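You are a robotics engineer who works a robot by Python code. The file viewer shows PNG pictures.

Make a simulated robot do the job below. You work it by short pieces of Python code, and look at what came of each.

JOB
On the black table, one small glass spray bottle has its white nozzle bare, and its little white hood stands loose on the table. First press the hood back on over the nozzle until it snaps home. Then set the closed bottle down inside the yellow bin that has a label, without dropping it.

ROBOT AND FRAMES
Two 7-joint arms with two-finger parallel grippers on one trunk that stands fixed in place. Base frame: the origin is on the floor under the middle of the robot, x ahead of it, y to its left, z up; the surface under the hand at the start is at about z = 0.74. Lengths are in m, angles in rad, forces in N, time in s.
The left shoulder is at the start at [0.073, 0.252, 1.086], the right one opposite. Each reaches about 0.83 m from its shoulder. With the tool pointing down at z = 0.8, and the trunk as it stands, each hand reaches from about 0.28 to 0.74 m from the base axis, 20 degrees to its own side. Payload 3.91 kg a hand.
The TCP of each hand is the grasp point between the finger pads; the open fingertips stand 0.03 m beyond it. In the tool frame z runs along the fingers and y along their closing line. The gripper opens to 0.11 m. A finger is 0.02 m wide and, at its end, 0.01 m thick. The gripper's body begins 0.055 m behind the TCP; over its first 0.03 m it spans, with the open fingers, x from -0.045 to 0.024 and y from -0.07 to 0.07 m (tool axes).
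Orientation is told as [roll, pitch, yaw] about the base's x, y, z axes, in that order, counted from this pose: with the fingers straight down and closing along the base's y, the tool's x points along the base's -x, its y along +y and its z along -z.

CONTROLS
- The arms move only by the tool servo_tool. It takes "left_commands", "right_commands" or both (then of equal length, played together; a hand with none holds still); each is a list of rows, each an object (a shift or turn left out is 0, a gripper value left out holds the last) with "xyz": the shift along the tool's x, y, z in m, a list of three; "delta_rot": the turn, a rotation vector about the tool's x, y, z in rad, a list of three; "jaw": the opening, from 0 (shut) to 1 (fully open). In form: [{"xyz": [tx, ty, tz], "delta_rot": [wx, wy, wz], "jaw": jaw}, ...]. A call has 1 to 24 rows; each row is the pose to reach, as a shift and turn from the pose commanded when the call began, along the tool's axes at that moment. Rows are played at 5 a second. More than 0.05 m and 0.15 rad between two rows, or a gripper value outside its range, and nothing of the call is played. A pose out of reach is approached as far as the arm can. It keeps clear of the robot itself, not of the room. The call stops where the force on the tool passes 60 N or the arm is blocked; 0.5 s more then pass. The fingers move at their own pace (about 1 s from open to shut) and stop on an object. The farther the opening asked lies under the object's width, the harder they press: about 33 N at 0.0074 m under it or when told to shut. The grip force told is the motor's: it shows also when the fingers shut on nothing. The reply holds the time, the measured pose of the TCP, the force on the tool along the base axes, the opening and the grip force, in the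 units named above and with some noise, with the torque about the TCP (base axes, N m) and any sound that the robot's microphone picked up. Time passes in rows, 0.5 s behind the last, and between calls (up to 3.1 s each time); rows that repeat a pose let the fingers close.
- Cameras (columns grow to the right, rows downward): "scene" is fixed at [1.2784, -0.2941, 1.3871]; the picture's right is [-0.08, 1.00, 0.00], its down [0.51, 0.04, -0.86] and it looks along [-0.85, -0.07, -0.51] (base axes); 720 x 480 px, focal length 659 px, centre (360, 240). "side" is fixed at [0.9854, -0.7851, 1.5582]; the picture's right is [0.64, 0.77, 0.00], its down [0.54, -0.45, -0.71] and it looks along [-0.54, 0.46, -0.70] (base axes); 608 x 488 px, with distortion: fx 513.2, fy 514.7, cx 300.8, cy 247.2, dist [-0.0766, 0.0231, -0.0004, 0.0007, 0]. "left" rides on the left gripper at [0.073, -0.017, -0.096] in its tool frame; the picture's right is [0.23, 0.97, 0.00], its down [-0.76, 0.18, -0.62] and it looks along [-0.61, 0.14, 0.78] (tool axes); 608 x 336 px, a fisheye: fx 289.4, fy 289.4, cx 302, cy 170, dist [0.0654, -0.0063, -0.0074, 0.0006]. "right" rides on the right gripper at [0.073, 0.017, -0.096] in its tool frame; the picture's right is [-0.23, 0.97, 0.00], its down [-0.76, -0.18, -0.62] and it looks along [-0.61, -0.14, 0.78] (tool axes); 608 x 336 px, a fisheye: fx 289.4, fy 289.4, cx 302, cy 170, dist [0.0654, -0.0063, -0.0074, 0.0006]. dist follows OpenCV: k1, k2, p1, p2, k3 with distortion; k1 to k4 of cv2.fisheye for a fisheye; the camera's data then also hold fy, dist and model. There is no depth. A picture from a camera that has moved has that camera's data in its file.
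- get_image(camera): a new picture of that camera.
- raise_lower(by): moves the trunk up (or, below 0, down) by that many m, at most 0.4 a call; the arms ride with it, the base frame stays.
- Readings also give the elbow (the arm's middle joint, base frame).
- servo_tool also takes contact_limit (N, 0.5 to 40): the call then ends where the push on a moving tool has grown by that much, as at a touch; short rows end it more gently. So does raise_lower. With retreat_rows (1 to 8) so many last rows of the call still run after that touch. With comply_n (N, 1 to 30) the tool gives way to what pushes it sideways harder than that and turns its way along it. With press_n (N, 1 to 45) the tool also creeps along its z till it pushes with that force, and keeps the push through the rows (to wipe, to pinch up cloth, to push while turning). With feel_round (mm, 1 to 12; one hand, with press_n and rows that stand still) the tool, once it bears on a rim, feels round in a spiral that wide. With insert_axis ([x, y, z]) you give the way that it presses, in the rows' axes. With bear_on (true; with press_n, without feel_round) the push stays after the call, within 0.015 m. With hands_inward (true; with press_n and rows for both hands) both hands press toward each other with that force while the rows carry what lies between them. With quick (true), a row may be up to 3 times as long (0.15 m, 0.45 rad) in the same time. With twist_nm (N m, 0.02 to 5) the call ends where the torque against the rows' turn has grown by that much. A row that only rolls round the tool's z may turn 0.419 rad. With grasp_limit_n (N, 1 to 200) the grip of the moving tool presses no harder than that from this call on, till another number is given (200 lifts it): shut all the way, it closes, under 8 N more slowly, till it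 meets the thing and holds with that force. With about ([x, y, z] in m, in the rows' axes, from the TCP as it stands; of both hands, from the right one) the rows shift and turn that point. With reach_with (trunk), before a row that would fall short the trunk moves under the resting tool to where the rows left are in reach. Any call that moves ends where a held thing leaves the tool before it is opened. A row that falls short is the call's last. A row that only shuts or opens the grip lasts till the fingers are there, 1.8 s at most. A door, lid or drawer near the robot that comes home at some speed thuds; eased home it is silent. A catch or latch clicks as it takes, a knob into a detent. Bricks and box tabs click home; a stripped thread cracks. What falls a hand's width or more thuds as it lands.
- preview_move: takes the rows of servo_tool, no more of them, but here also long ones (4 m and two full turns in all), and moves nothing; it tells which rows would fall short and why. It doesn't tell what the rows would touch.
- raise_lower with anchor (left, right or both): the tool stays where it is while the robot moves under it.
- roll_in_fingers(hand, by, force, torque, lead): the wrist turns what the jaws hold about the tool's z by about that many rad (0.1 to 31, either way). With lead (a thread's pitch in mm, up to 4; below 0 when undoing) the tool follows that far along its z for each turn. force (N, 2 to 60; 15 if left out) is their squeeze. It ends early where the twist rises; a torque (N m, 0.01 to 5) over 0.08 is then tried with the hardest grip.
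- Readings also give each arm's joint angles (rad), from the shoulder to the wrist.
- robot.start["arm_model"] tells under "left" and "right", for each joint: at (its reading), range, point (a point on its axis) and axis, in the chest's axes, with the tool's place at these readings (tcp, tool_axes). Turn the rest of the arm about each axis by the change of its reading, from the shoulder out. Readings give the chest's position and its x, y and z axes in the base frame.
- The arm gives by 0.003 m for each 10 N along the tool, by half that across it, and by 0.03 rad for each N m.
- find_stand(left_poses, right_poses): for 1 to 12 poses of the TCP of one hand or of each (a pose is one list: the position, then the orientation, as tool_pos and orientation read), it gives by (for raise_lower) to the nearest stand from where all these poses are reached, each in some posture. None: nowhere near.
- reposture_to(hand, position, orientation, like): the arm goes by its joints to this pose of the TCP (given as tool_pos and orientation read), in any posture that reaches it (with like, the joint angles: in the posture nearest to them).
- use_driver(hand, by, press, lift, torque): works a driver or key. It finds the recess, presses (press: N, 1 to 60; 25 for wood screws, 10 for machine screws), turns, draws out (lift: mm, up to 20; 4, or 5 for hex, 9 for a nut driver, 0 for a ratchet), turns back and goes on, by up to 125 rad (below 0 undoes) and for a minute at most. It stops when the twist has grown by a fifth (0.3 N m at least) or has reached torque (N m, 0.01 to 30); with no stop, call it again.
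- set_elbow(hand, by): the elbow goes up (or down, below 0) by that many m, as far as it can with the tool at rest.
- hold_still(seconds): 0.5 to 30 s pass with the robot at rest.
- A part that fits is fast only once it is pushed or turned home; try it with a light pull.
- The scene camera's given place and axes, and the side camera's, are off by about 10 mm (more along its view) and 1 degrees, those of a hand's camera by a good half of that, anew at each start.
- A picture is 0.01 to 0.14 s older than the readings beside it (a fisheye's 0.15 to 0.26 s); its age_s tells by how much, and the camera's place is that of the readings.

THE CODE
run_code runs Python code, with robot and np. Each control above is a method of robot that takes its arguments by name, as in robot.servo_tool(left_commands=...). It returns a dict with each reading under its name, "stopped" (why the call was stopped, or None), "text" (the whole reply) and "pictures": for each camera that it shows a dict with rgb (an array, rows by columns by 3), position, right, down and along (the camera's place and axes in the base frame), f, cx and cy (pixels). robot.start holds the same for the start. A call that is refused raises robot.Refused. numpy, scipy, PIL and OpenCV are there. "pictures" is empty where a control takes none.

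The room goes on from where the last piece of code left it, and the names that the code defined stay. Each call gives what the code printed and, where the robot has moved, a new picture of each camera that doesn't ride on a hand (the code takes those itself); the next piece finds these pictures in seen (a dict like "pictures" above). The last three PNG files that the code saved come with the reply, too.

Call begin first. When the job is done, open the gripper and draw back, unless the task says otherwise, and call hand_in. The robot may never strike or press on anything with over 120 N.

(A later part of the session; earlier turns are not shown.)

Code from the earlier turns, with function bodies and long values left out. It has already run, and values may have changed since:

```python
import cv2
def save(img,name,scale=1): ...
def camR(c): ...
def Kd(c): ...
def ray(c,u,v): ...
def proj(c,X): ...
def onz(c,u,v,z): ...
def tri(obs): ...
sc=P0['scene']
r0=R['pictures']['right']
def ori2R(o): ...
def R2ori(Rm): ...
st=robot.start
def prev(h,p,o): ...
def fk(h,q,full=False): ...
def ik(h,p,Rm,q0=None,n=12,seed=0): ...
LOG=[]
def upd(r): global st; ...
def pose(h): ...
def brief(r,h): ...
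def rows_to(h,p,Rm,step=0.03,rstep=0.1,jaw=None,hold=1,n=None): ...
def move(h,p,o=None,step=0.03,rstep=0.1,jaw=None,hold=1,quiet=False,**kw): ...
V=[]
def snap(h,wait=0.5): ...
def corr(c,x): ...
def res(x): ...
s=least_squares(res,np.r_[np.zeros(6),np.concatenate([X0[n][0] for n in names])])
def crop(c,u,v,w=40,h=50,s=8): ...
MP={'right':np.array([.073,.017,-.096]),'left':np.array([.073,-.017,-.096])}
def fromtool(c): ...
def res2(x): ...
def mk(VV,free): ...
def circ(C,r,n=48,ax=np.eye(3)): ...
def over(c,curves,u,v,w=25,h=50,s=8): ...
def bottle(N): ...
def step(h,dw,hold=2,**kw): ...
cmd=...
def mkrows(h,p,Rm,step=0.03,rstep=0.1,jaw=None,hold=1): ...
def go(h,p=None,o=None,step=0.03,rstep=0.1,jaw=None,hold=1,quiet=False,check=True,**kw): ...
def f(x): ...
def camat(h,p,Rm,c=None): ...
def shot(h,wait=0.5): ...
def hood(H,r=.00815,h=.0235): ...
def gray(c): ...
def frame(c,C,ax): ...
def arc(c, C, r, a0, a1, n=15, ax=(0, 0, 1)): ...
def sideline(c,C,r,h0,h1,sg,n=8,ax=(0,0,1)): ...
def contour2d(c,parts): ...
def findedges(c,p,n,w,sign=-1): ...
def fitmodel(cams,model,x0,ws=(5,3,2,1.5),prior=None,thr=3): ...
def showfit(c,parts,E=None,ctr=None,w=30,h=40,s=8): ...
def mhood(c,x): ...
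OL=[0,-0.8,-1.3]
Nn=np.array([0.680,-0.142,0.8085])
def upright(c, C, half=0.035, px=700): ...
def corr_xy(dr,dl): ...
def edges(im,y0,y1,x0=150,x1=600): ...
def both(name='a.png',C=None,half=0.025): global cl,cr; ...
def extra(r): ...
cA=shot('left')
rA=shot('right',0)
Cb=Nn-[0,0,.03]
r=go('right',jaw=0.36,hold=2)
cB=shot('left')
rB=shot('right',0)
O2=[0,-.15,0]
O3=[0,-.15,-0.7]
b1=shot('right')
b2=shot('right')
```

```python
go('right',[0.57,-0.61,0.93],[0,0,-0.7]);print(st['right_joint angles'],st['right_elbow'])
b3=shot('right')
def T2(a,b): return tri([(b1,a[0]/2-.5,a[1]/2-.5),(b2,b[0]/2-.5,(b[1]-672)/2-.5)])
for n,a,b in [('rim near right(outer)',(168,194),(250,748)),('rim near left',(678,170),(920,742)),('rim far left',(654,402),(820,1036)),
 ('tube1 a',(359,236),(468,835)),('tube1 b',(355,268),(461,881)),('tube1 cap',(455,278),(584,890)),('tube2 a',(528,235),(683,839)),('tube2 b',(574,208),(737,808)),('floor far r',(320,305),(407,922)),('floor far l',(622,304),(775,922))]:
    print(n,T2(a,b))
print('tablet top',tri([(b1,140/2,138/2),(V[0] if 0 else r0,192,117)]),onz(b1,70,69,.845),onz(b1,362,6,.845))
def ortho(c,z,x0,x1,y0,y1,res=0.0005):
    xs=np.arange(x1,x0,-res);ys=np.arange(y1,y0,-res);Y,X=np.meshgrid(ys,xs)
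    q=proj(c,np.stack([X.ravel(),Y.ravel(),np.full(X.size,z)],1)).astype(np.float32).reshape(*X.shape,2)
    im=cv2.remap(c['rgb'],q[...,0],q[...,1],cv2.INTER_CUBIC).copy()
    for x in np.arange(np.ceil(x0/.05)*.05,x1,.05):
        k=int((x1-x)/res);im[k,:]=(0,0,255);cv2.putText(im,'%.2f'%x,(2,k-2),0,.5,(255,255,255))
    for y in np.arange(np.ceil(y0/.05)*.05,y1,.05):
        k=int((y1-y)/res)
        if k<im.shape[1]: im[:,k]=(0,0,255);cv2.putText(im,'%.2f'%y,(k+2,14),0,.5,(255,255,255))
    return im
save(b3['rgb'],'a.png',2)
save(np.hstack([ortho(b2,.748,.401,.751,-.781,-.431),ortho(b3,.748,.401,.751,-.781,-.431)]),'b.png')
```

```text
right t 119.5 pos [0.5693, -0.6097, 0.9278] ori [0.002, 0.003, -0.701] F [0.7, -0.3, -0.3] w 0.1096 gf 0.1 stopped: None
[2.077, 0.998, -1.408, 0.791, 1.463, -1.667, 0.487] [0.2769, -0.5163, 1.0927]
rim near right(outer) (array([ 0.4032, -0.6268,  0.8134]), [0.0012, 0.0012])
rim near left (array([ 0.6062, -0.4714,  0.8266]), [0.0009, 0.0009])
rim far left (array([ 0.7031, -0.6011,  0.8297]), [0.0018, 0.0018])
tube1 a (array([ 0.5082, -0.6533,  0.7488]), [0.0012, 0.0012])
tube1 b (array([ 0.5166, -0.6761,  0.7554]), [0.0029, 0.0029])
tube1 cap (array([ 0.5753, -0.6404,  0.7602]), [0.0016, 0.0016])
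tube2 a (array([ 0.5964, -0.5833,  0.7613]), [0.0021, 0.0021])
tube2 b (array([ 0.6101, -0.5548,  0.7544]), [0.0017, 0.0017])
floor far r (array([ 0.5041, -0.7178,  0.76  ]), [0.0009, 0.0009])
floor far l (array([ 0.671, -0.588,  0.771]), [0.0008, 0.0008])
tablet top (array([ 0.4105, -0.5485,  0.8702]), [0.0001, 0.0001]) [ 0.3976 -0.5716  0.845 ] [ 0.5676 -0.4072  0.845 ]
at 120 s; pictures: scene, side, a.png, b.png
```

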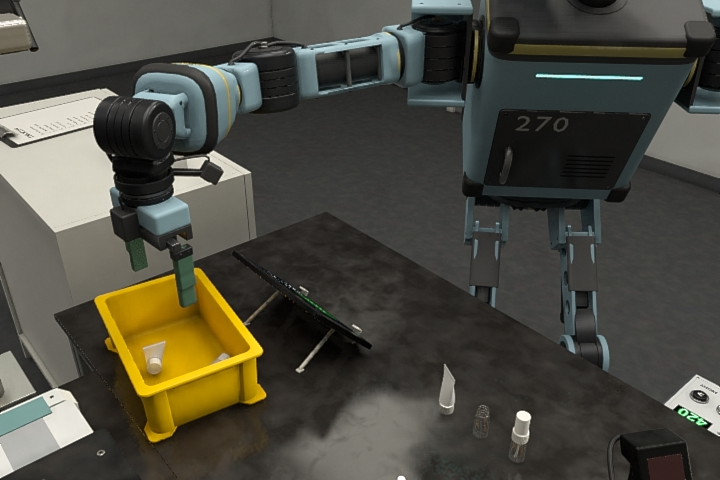

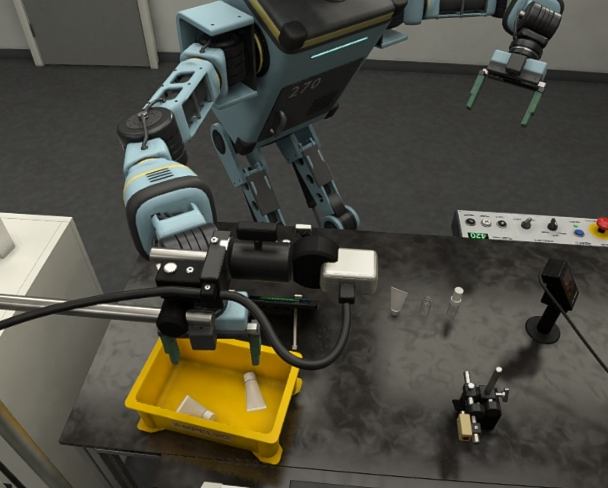

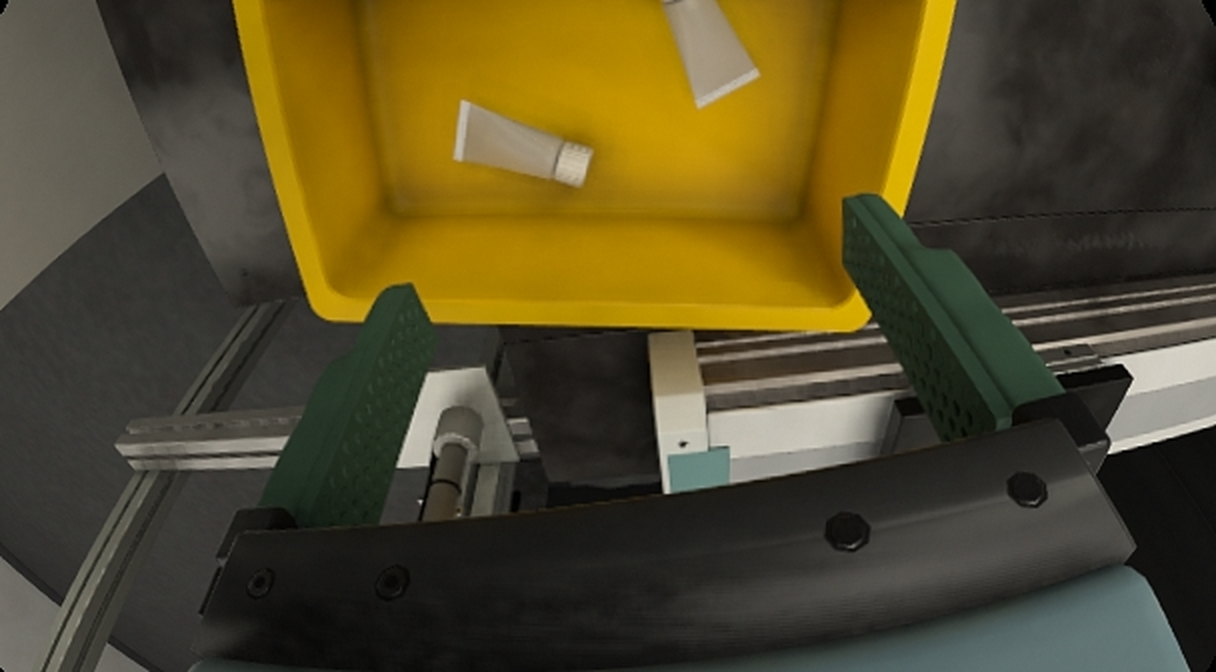

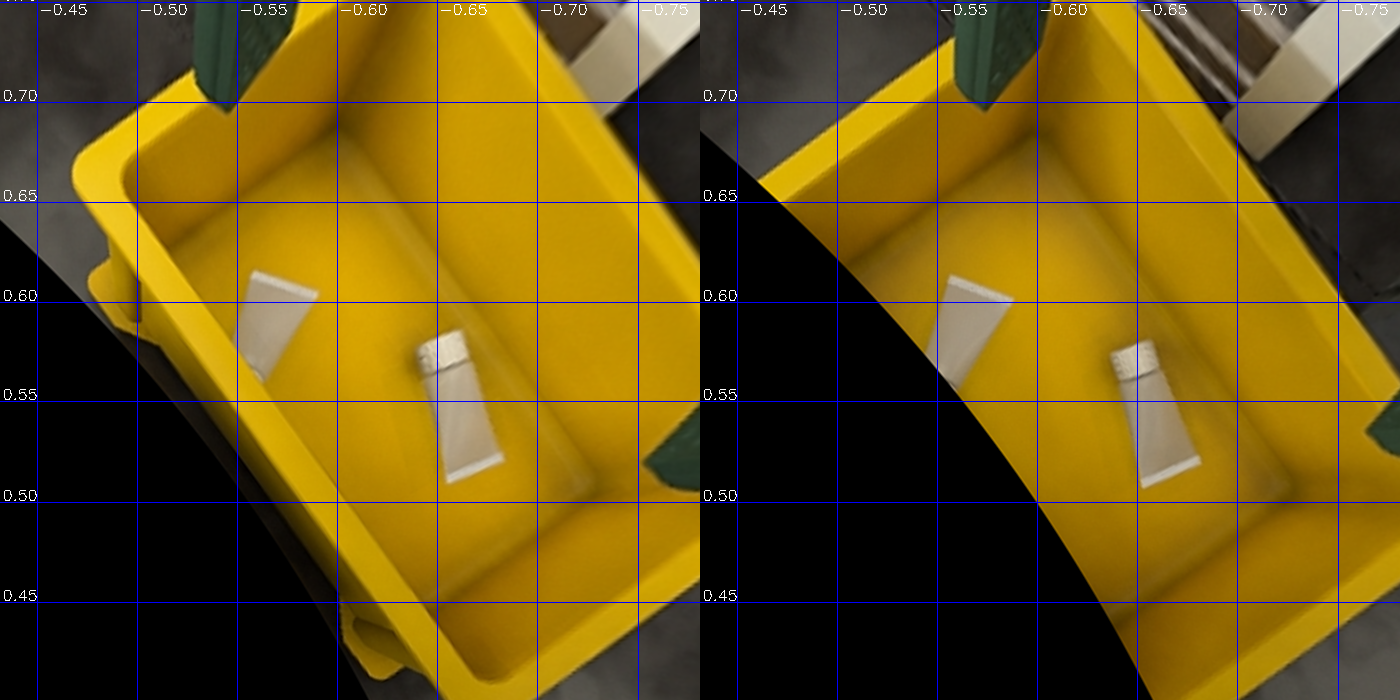

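```python
VC=[corr(c,s.x[:6]) for c in V[:9]]
A=tri([(VC[0],141,131),(VC[1],44,240),(VC[5],30,235),(b1,362,5)]);print(A)
B=tri([(b1,69,69),(corr(r0,s.x[:6]),192,115),(sc,233,252)]);print(B)
A=A[0];B=B[0]
for yaw in (-.4,-.7,-.96,-1.3):
  for pit in (0,-.1):
    Rm=ori2R([0,pit,yaw]);T=np.array([.555,-.61,.75+.040])-0.02*Rm[:,2];cp=T+Rm@MP['right']
    e=(A-B)/np.linalg.norm(A-B);v=cp-B;v-=e*(v@e)
    print(yaw,pit,T,cp,v,np.linalg.norm(v).round(3),robot.preview_move(right_commands=mkrows('right',T,Rm))['text'][:80])
for pit in (0,-.1):
  Rm=ori2R([0,pit,0]);T=np.array([.680,-.142,.741+.040])-0.02*Rm[:,2]
  print(ik('right',T,Rm,q0=[1.9,.3,-1.5,1,1.2,-1.4,.7],n=1))
```

```text
(array([ 0.5675, -0.4029,  0.8536]), [0.0041, 0.0013, 0.0017, 0.0045])
(array([ 0.4107, -0.5671,  0.8439]), [0.013, 0.0064, 0.0098])
-0.4 0 [ 0.555 -0.61   0.81 ] [ 0.4944 -0.5659  0.906 ] [ 0.0414 -0.043   0.0595] 0.084 every row is in reach
-0.4 -0.1 [ 0.5532 -0.6092  0.8099] [ 0.4841 -0.5615  0.8981] [ 0.0341 -0.0356  0.0518] 0.071 every row is in reach
-0.7 0 [ 0.555 -0.61   0.81 ] [ 0.5101 -0.55    0.906 ] [ 0.0417 -0.0433  0.0585] 0.084 every row is in reach
-0.7 -0.1 [ 0.5535 -0.6087  0.8099] [ 0.5015 -0.5427  0.8981] [ 0.0338 -0.0353  0.0507] 0.07 every row is in reach
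-0.96 0 [ 0.555 -0.61   0.81 ] [ 0.5271 -0.5404  0.906 ] [ 0.0458 -0.0472  0.0577] 0.088 every row is in reach
-0.96 -0.1 [ 0.5539 -0.6084  0.8099] [ 0.5206 -0.5313  0.8981] [ 0.0381 -0.0393  0.0498] 0.074 every row is in reach
-1.3 0 [ 0.555 -0.61   0.81 ] [ 0.5519 -0.5351  0.906 ] [ 0.0562 -0.057   0.0569] 0.098 every row is in reach
-1.3 -0.1 [ 0.5545 -0.6081  0.8099] [ 0.5489 -0.5243  0.8981] [ 0.0494 -0.0501  0.0488] 0.086 every row is in reach
[(np.float64(0.53), array([ 1.9 ,  0.13, -1.46,  0.65,  1.39, -1.46,  0.51]), array([ 0.4  , -0.266,  1.029]))]
[(np.float64(0.61), array([ 1.89,  0.23, -1.47,  0.87,  1.32, -1.39,  0.64]), array([ 0.396, -0.3  ,  1.025]))]
at 120 s; pictures: scene, side
```

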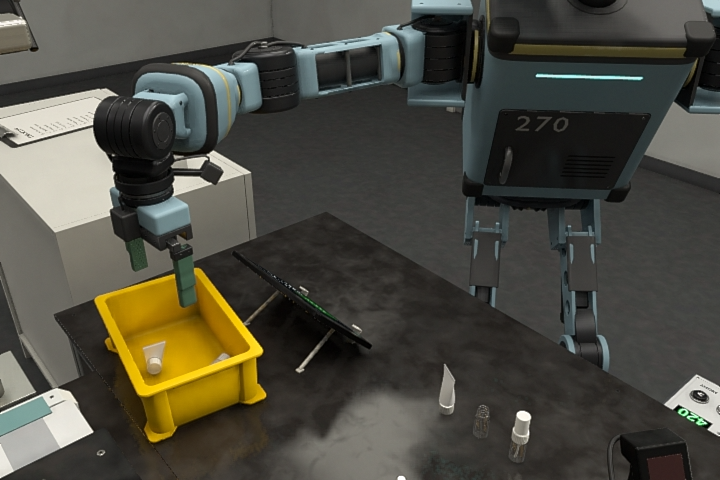

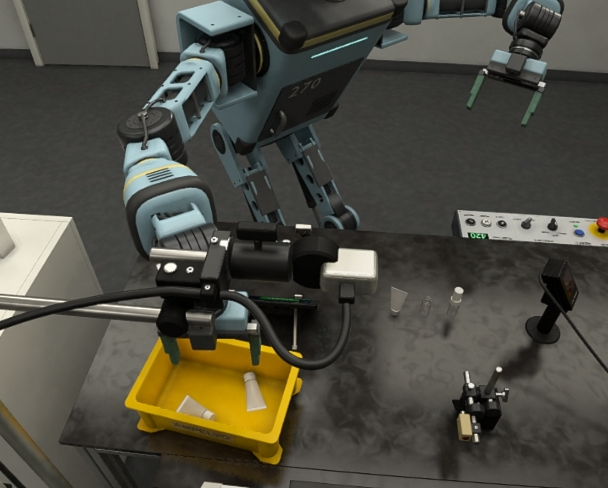

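```python
OG=[0,-.1,0.2];RG=ori2R(OG)
go('right',[0.56,-0.46,0.96],[0,-.1,-.6],jaw=0.34)
go('right',[0.65,-0.17,0.92],OG)
Bp=np.array([0.680,-0.1417]);TG=np.r_[Bp,0.781]-0.017*RG[:,2];print(TG)
go('right',TG+[0,0,0.055],OG,step=0.02)
g1=shot('right')
ZH=0.7414+0.0475+0.0238
def mtop(c,x):
    C=np.array([x[0],x[1],x[2] if len(x)>2 else ZH]);r=.0081
    return [arc(c,C,r,100,260),sideline(c,C,r,-.014,-.002,1),sideline(c,C,r,-.014,-.002,-1),arc(c,C-[0,0,.0375],.0099,-70,70),sideline(c,C,.0099,-.036,-.026,1),sideline(c,C,.0099,-.036,-.026,-1)]
x,e,E=fitmodel([g1],mtop,Bp);print(x,e)
save(np.hstack([showfit(g1,mtop(g1,x),w=40,h=50),cv2.resize(g1['rgb'],(1448,800))[:,300:1200]]),'a.png')
```

```text
right t 121.9 pos [0.5612, -0.4582, 0.9592] ori [0.004, -0.1, -0.597] F [0.1, -0.9, 0.2] w 0.0734 gf 0.0 stopped: None
right t 125.3 pos [0.6528, -0.1712, 0.9182] ori [0.003, -0.096, 0.196] F [0.3, 0.8, -0.9] w 0.0378 gf 0.0 stopped: None
[ 0.6783 -0.142   0.7979]
right t 126.5 pos [0.6795, -0.1409, 0.8509] ori [0.007, -0.093, 0.195] F [0.3, 0.0, 0.3] w 0.0378 gf 0.1 stopped: None
[ 0.6816 -0.1411] 0.35999259906147824
at 127 s; pictures: scene, side, a.png
```

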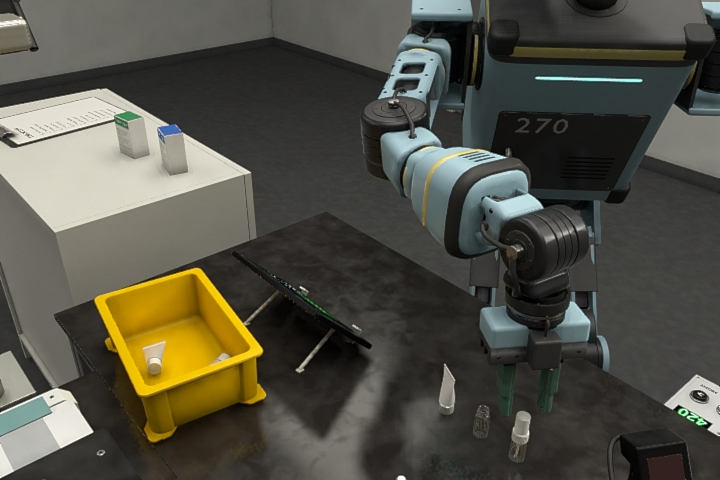

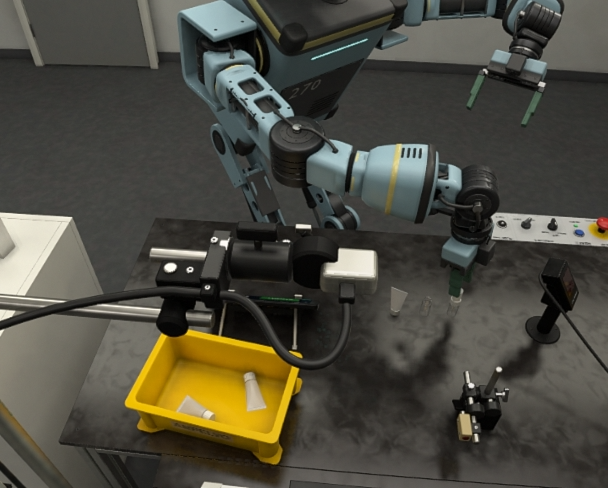

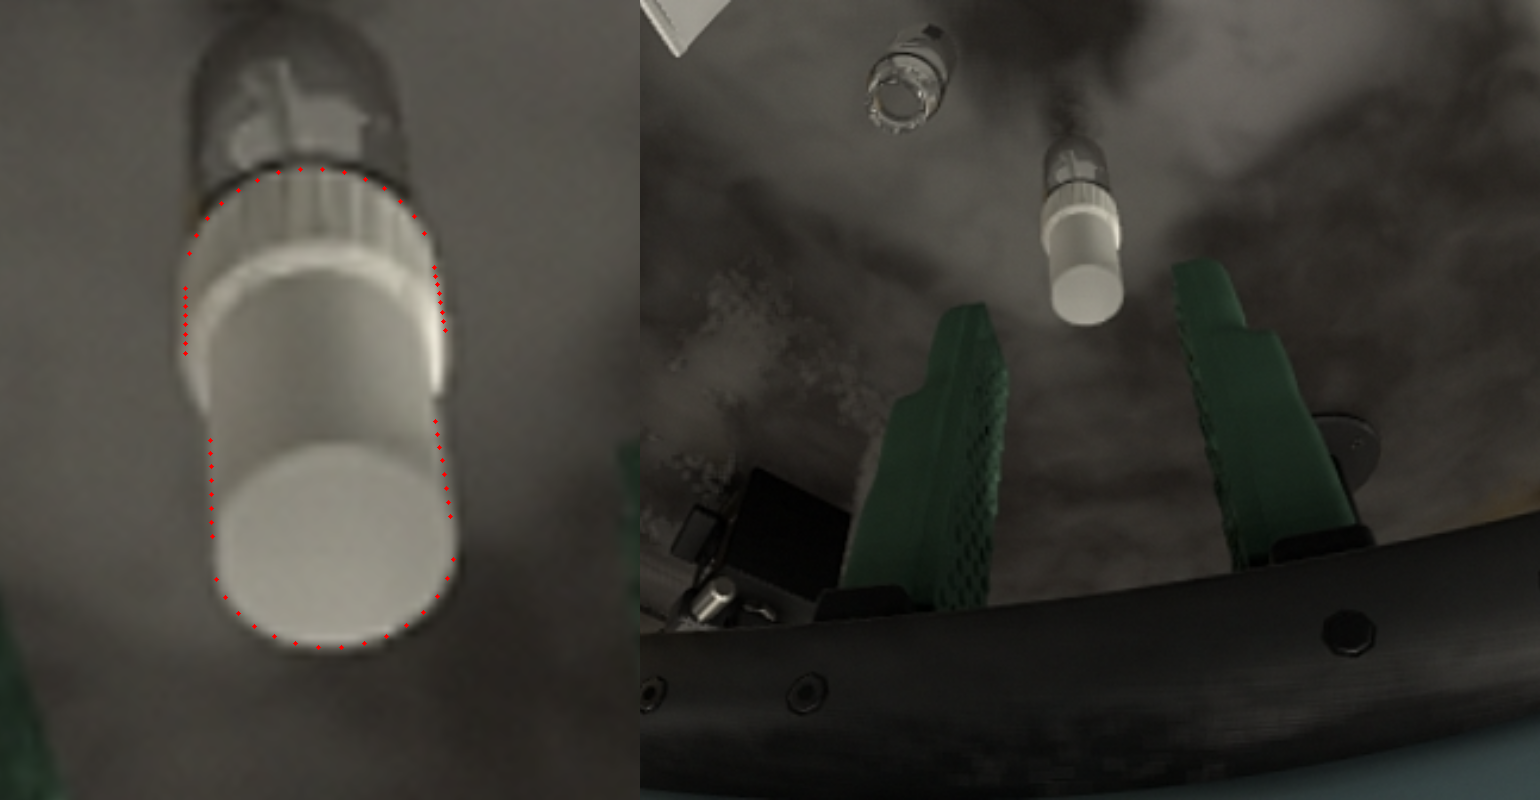

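```python
Bp=x.copy();TG=np.r_[Bp,0.781]-0.017*RG[:,2]
go('right',TG,OG,step=0.005,contact_limit=3)
g2=shot('right')
x,e,E=fitmodel([g2],mtop,Bp);print(x,e,'collar in tool',RG.T@(np.r_[x,.781]-cmd['right'][0]))
save(np.hstack([showfit(g2,mtop(g2,x),w=50,h=55),]),'a.png')
```

```text
right t 129.8 pos [0.6798, -0.1416, 0.7973] ori [0.004, -0.096, 0.195] F [0.5, 1.2, -0.5] w 0.0378 gf 0.1 stopped: None
[ 0.6807 -0.1416] 0.5272940126891549 collar in tool [ 0.0009 -0.0004  0.0169]
at 130 s; pictures: scene, side, a.png
```

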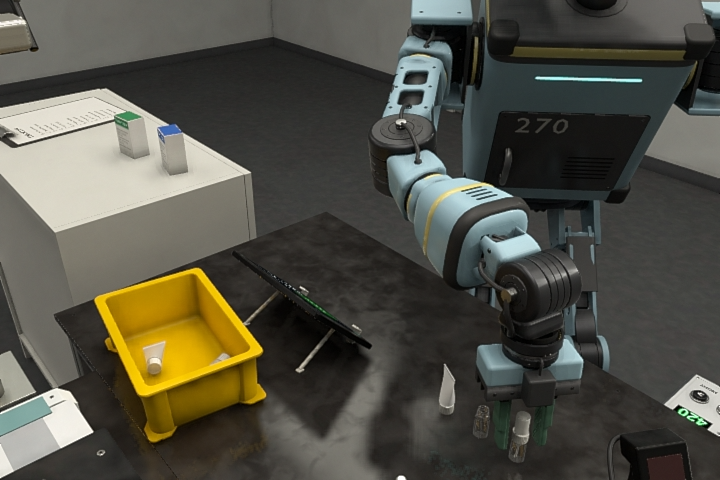

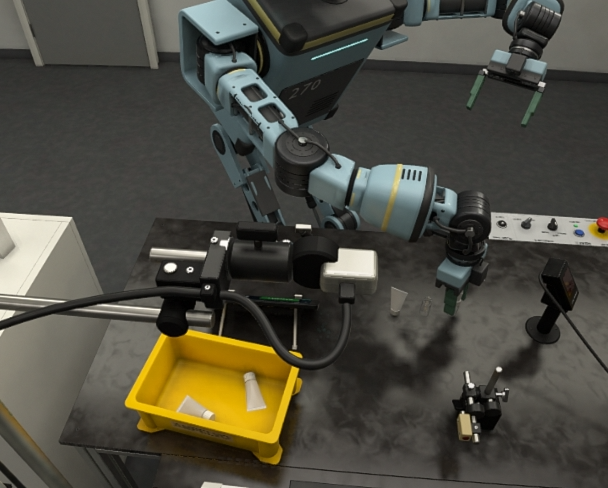

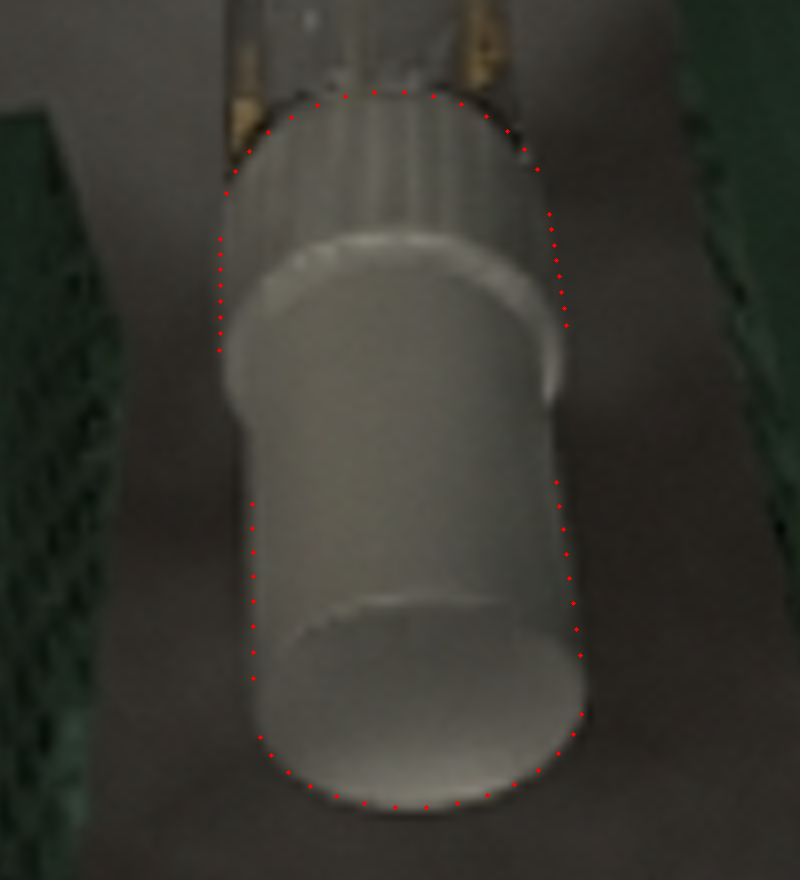

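```python
go('right',jaw=0.25,hold=1)
r=go('right',jaw=0.0,hold=5,grasp_limit_n=6);print(extra(r))
r=go('right',jaw=0.0,hold=3,grasp_limit_n=12);print(extra(r))
g3=shot('right')
r=go('right',cmd['right'][0]+[0,0,0.015],step=0.004);print(extra(r))
g4=shot('right')
save(np.hstack([crop(g3,315,150,50,70,6),crop(g4,315,150,50,70,6)]),'a.png')
```

```text
right t 131.1 pos [0.6796, -0.1416, 0.7974] ori [0.004, -0.097, 0.195] F [-0.1, 0.9, -0.7] w 0.0298 gf 0.2 stopped: None
right t 133.3 pos [0.6796, -0.1416, 0.7974] ori [0.004, -0.097, 0.195] F [-0.7, 0.3, 0.0] w 0.0198 gf 4.5 stopped: None
[]
right t 134.2 pos [0.6796, -0.1416, 0.7975] ori [0.004, -0.097, 0.195] F [-0.8, 0.0, -0.5] w 0.0197 gf 9.7 stopped: None
[]
right t 135.8 pos [0.6796, -0.1413, 0.8126] ori [0.005, -0.097, 0.195] F [0.7, -1.1, -0.3] w 0.0197 gf 10.2 stopped: None
[]
at 136 s; pictures: scene, side, a.png
```

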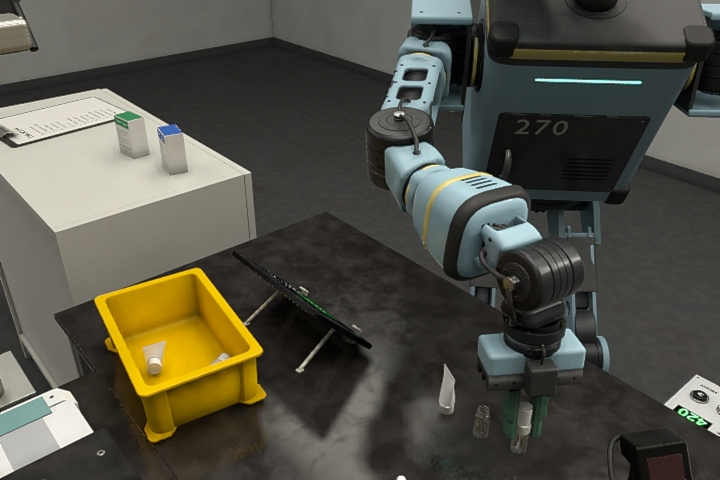

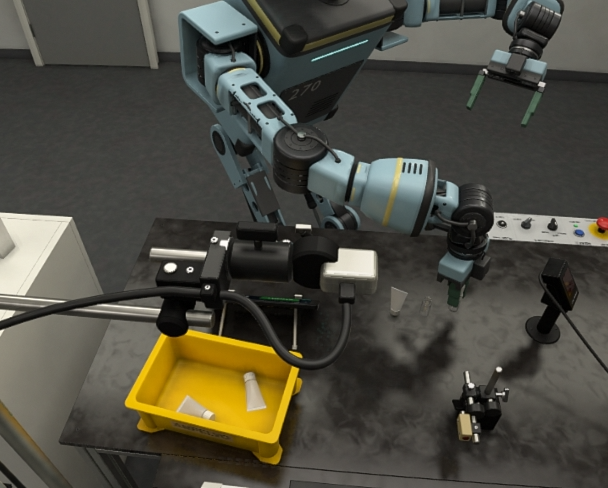

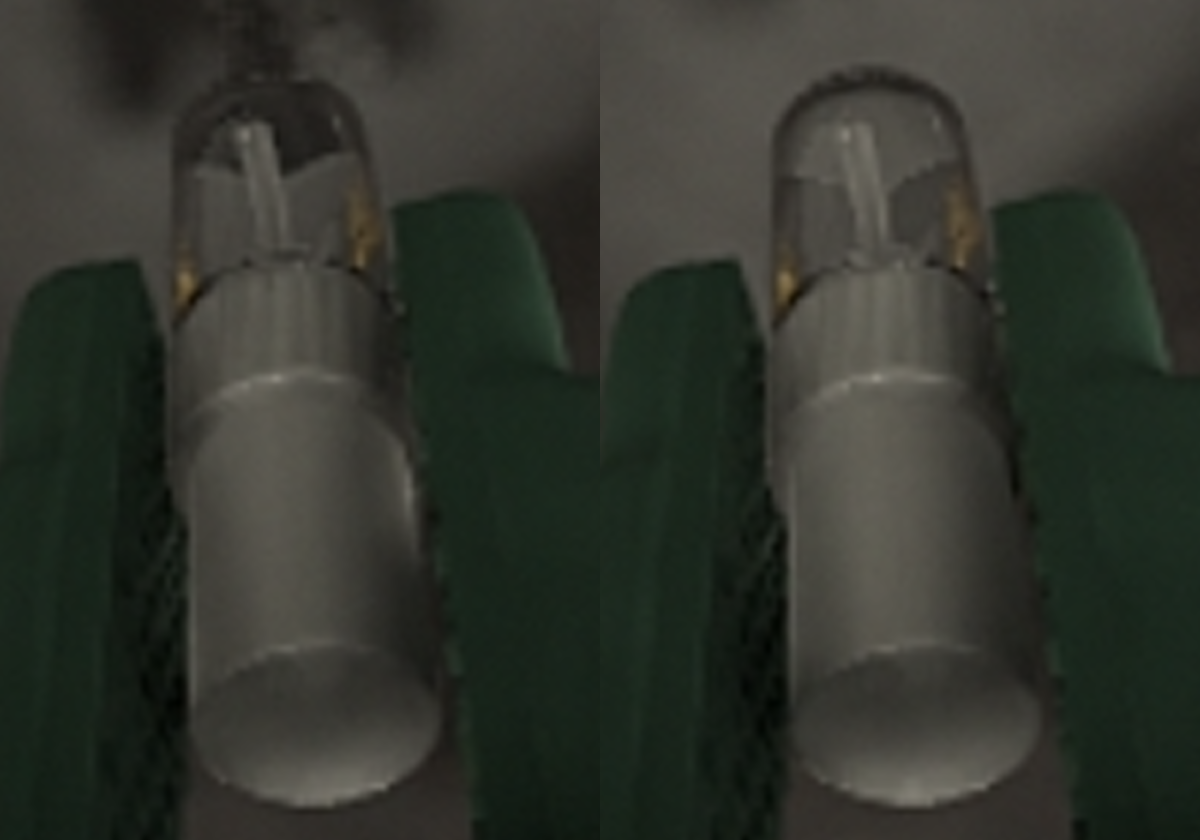

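```python
OB=[0,-.1,-0.96];RB=ori2R(OB)
for p,o in [([0.672,-0.145,0.89],OG),([0.64,-0.19,0.955],[0,-.1,0]),([0.58,-0.45,0.96],[0,-.1,-.6]),([0.552,-0.605,0.93],OB)]:
    r=go('right',p,o,step=0.02,rstep=0.07);print(extra(r),st['right_joint angles'])
    assert not r['stopped']
g5=shot('right')
Tb=cmd['right'][0]+0.017*RB[:,2];print(Tb)
im=g5['rgb'].copy();im=cv2.resize(im,None,fx=2,fy=2,interpolation=cv2.INTER_CUBIC)
q=proj(g5,circ([Tb[0],Tb[1],.75],.01))*2+.5;cv2.polylines(im,[q.astype(np.int32)],True,(255,0,0),1)
save(im,'a.png')
```

```text
right t 137.5 pos [0.6712, -0.1417, 0.889] ori [0.005, -0.097, 0.195] F [-0.3, 0.2, 0.1] w 0.0197 gf 9.6 stopped: None
[] [2.042, 0.298, -1.457, 1.004, 1.424, -1.527, 0.503]
right t 139.1 pos [0.6404, -0.1898, 0.953] ori [0.002, -0.096, -0.001] F [0.5, 0.7, -0.2] w 0.0197 gf 10.0 stopped: None
[] [2.129, 0.48, -1.429, 1.246, 1.477, -1.648, 0.759]
right t 142.3 pos [0.5803, -0.4505, 0.9598] ori [0.005, -0.096, -0.602] F [0.4, 0.3, 0.3] w 0.0197 gf 9.8 stopped: None
[] [2.094, 1.023, -1.374, 1.391, 1.454, -1.696, 0.953]
right t 144.7 pos [0.5514, -0.6053, 0.9286] ori [-0.003, -0.101, -0.955] F [-0.5, 0.5, -0.4] w 0.0197 gf 9.7 stopped: None
[] [2.047, 1.14, -1.396, 1.091, 1.412, -1.613, 0.894]
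[ 0.553  -0.6064  0.9131]
at 145 s; pictures: scene, side, a.png
```

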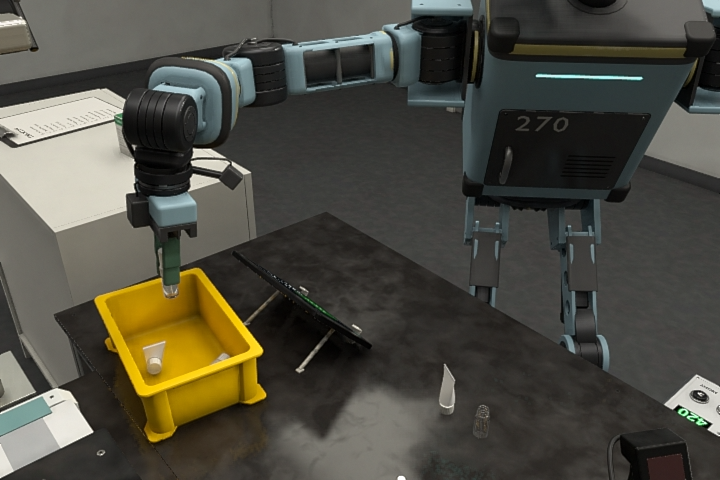

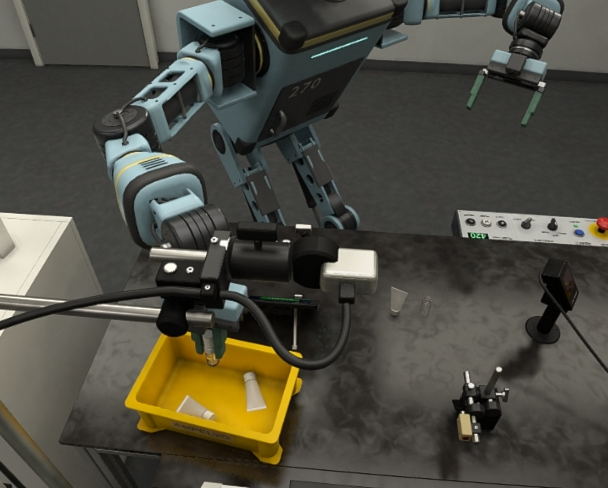

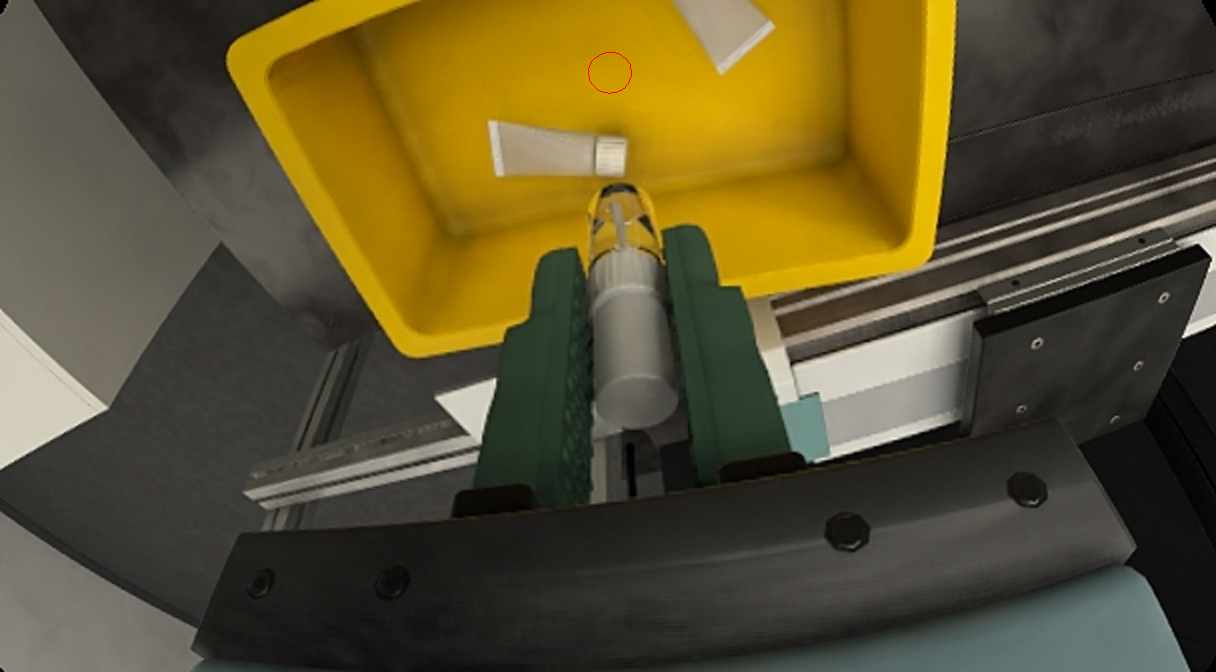

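```python
r=go('right',[0.552,-0.605,0.87],OB,step=0.01,contact_limit=4)
assert not r['stopped']
r=go('right',[0.552,-0.605,0.828],OB,step=0.004,contact_limit=3);print(extra(r),st['right_joint angles'],st['right_elbow'])
g6=shot('right');save(g6['rgb'],'a.png',2)
```

```text
right t 148.0 pos [0.5512, -0.605, 0.8689] ori [-0.003, -0.101, -0.955] F [0.0, 0.2, -0.5] w 0.0197 gf 9.7 stopped: None
right t 150.5 pos [0.5519, -0.6049, 0.8248] ori [-0.003, -0.101, -0.955] F [0.1, 0.3, 0.0] w 0.0197 gf 9.5 stopped: None
[] [1.831, 1.124, -1.395, 1.072, 1.419, -1.396, 0.908] [0.236, -0.54, 1.0506]
at 151 s; pictures: scene, side, a.png
```

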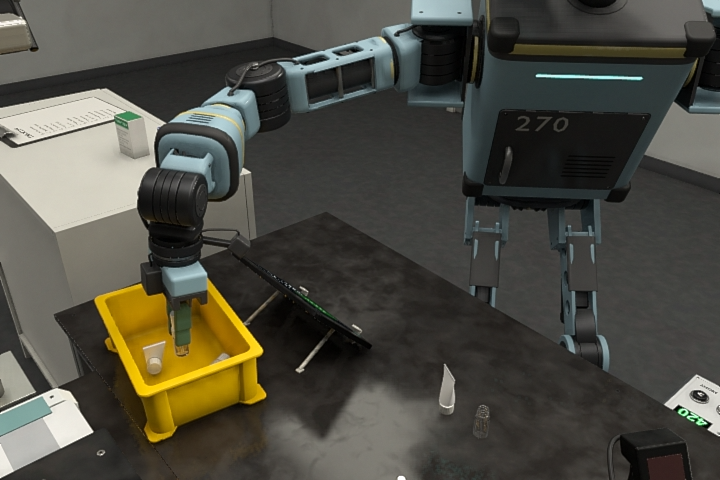

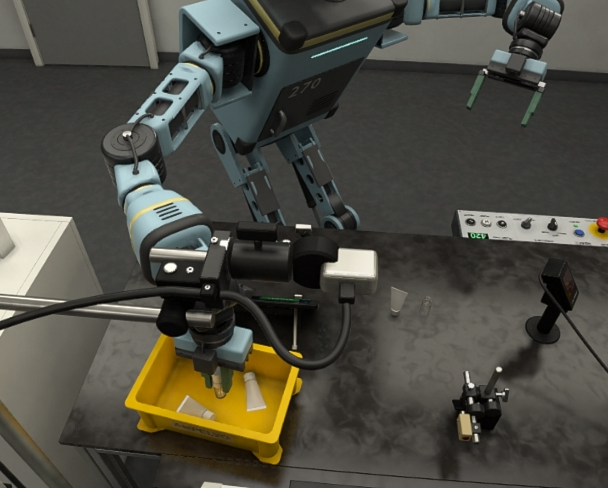

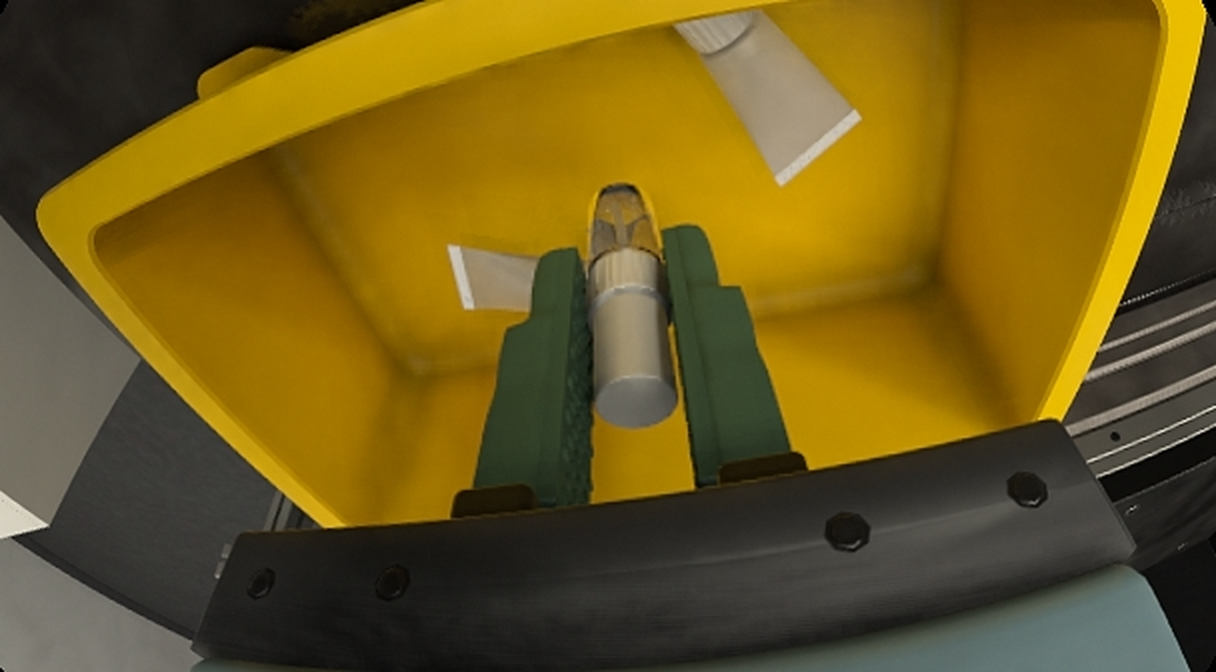

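```python
r=go('right',[0.552,-0.605,0.797],OB,step=0.0015,hold=1,contact_limit=2.5);print(extra(r),cmd['right'][0])
r=upd(robot.hold_still(seconds=1.5));brief(r,'right');print(r['right_wrist_torque'])
g7=shot('right',0);save(g7['rgb'],'a.png',2)
```

```text
right t 155.3 pos [0.5519, -0.6032, 0.8041] ori [-0.003, -0.101, -0.955] F [-0.1, 0.3, 1.2] w 0.0197 gf 9.4 stopped: stopped in row 19 (right hand): the force on the tool changed by as much as was asked; the commanded pose now lies on the row's line, as far along as the tool got
["stopped in row 19 (right hand): the force on the tool changed by as much as was asked; the commanded pose now lies on the row's line, as far along as the tool got"] [ 0.552  -0.605   0.8041]
right t 156.8 pos [0.5519, -0.6032, 0.8042] ori [-0.003, -0.101, -0.955] F [0.1, 0.0, 0.8] w 0.0197 gf 9.6 stopped: None
[0.01, 0.03, 0.03]
at 157 s; pictures: scene, side, a.png
```

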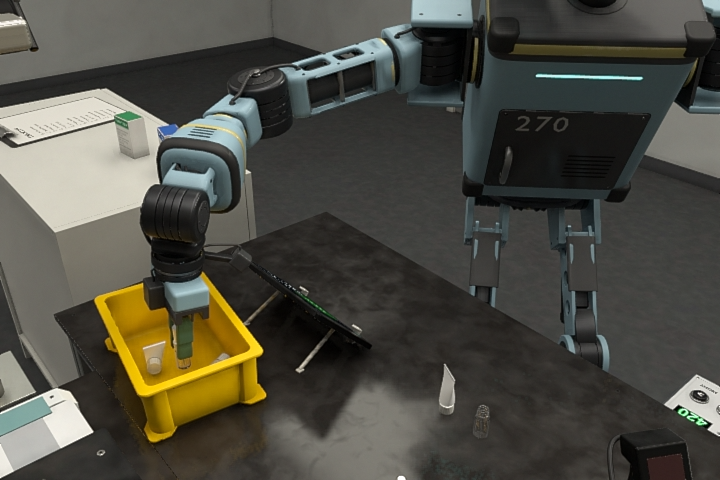

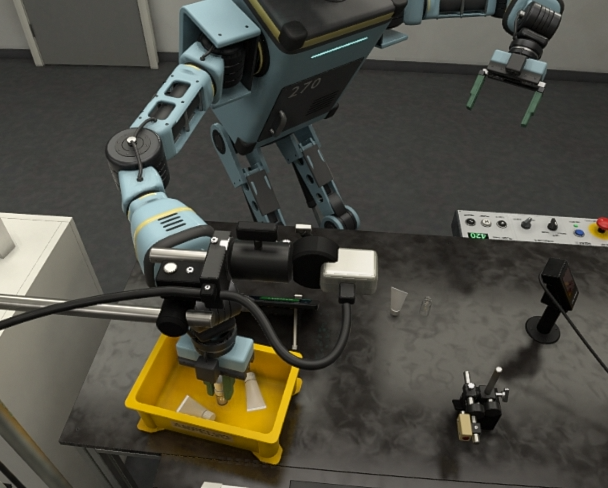

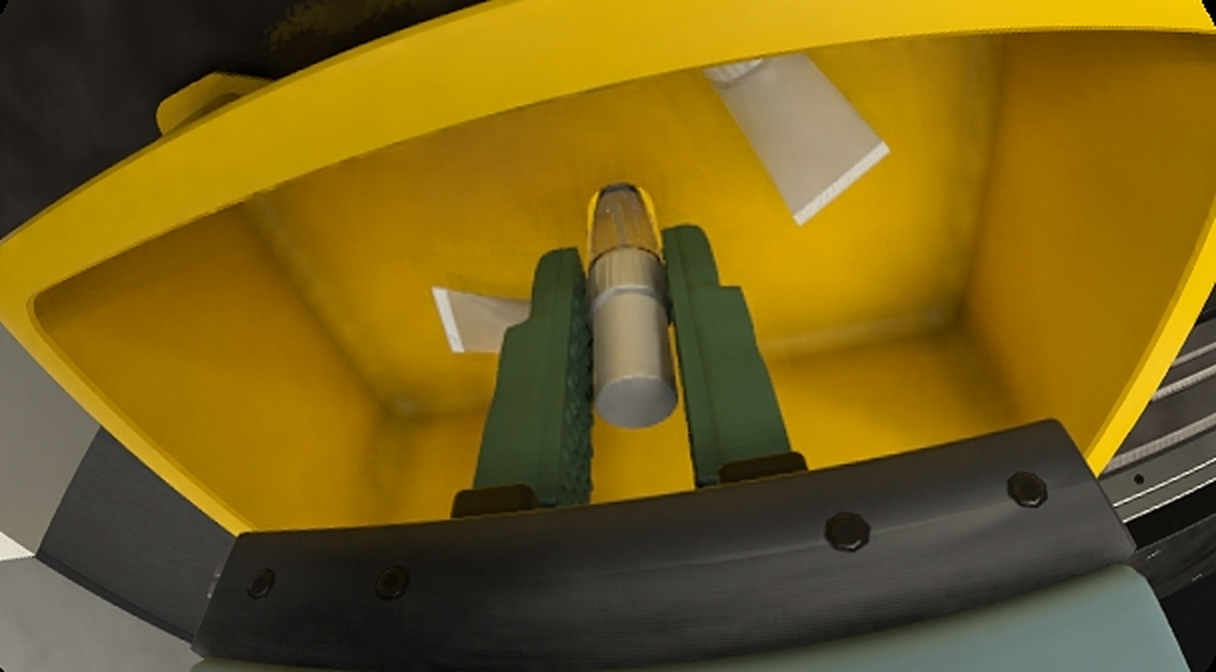

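```python
r=go('right',jaw=0.22,hold=2);print(extra(r))
r=go('right',jaw=0.40,hold=2);print(extra(r))
g8=shot('right')
r=go('right',[0.552,-0.605,0.865],OB,step=0.006);print(extra(r))
g9=shot('right')
save(np.vstack([g8['rgb'],g9['rgb']]),'a.png',2)
```

```text
right t 157.7 pos [0.552, -0.6032, 0.8042] ori [0.001, -0.097, -0.96] F [0.4, 0.5, 0.6] w 0.0242 gf 0.0 stopped: None
[]
right t 158.7 pos [0.552, -0.6031, 0.8042] ori [0.001, -0.097, -0.96] F [0.6, 0.2, 0.6] w 0.0443 gf 0.0 stopped: None
[]
right t 161.8 pos [0.551, -0.6032, 0.8639] ori [0.001, -0.097, -0.96] F [0.8, 0.8, 0.3] w 0.0443 gf 0.1 stopped: None
[]
at 162 s; pictures: scene, side, a.png
```

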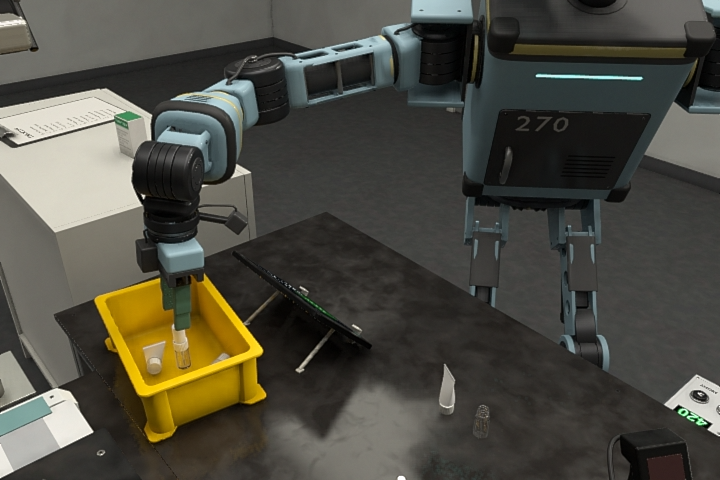

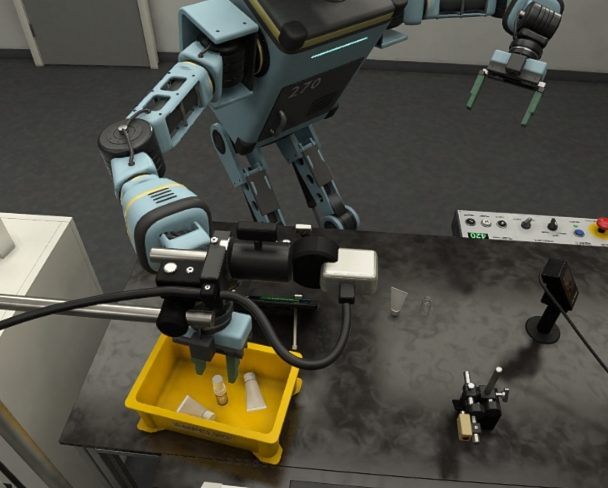

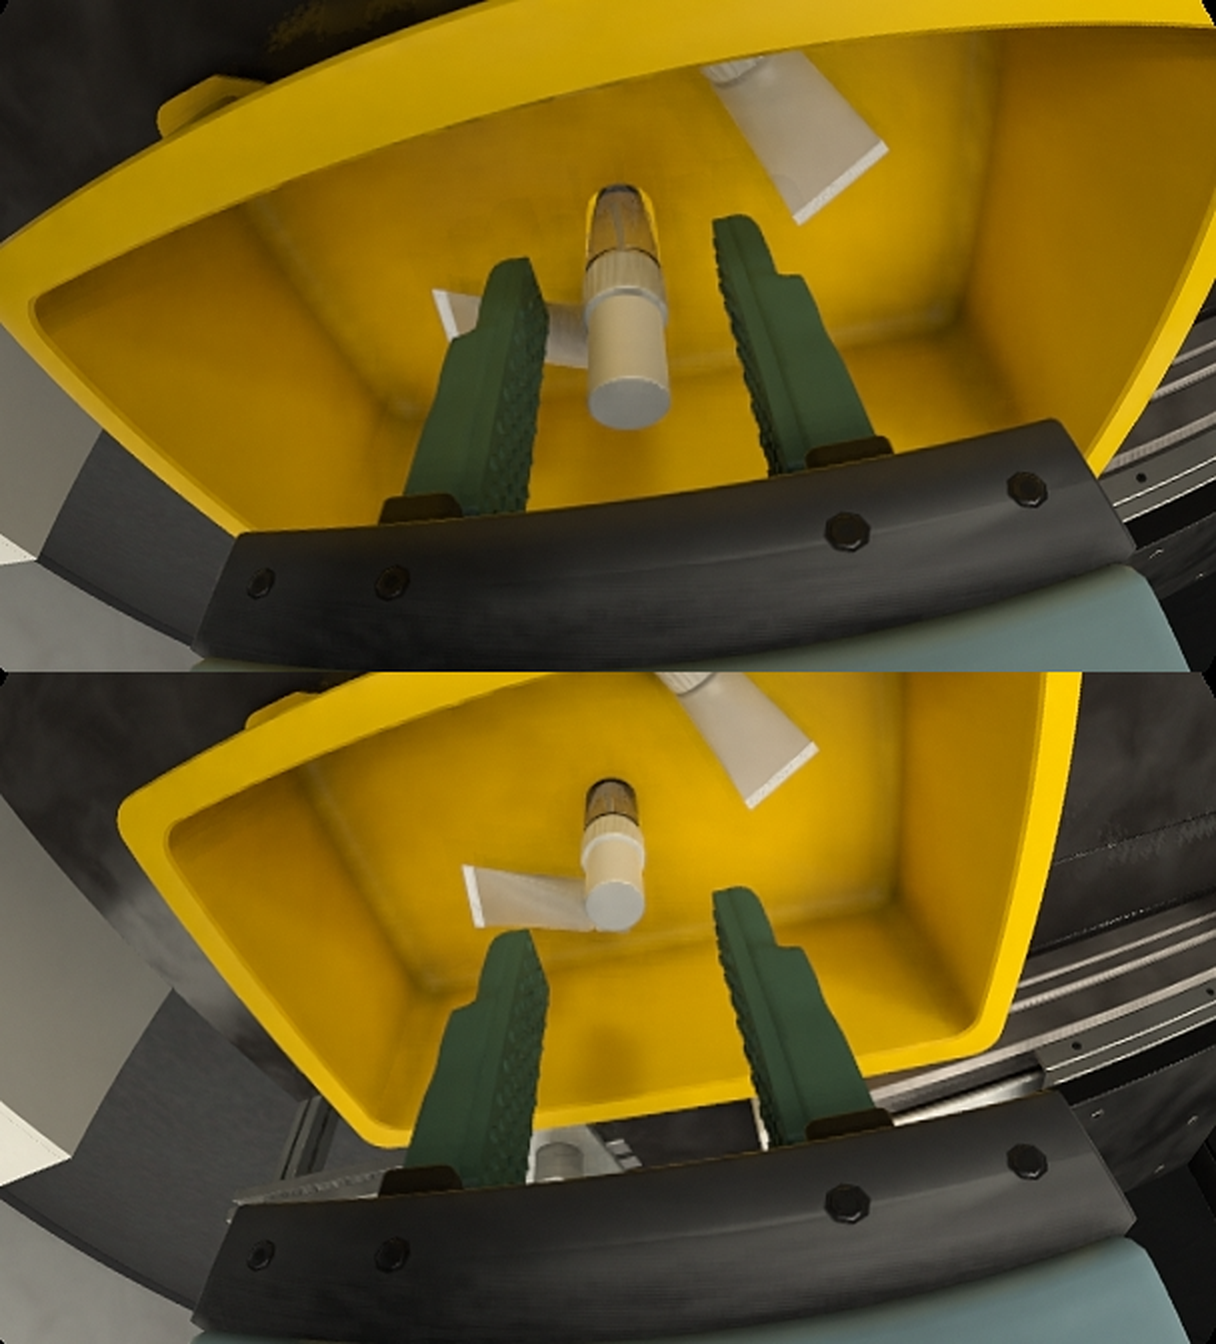

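```python
r=go('right',[0.552,-0.605,0.95],OB,step=0.02);print(extra(r))
r=go('right',[0.50,-0.38,1.02],[0,-.2,-.5],jaw=1.0);print(extra(r))
r=upd(robot.hold_still(seconds=3));print(extra(r))
s1=robot.get_image(camera='scene')['pictures']['scene'];s2_=robot.get_image(camera='side')['pictures']['side']
save(np.vstack([sc['rgb'][230:480,60:620],s1['rgb'][230:480,60:620]]),'a.png',2.4)
save(np.hstack([crop(s1,182,348,40,40),crop(s2_,220,395,50,40)]),'b.png')
print([ (l.get('t'),x) for l in LOG for x in l['text'].split('\n') if 'heard' in x])
```

```text
right t 163.6 pos [0.5504, -0.6034, 0.9485] ori [0.001, -0.097, -0.96] F [-0.7, 0.5, 0.2] w 0.0443 gf 0.1 stopped: None
[]
right t 165.9 pos [0.4974, -0.3808, 1.0176] ori [-0.002, -0.198, -0.498] F [0.0, 0.4, 0.8] w 0.1102 gf 0.1 stopped: None
[]
[]
[(96.3, 'heard: snap')]
at 169 s; pictures: scene, side, a.png, b.png
```

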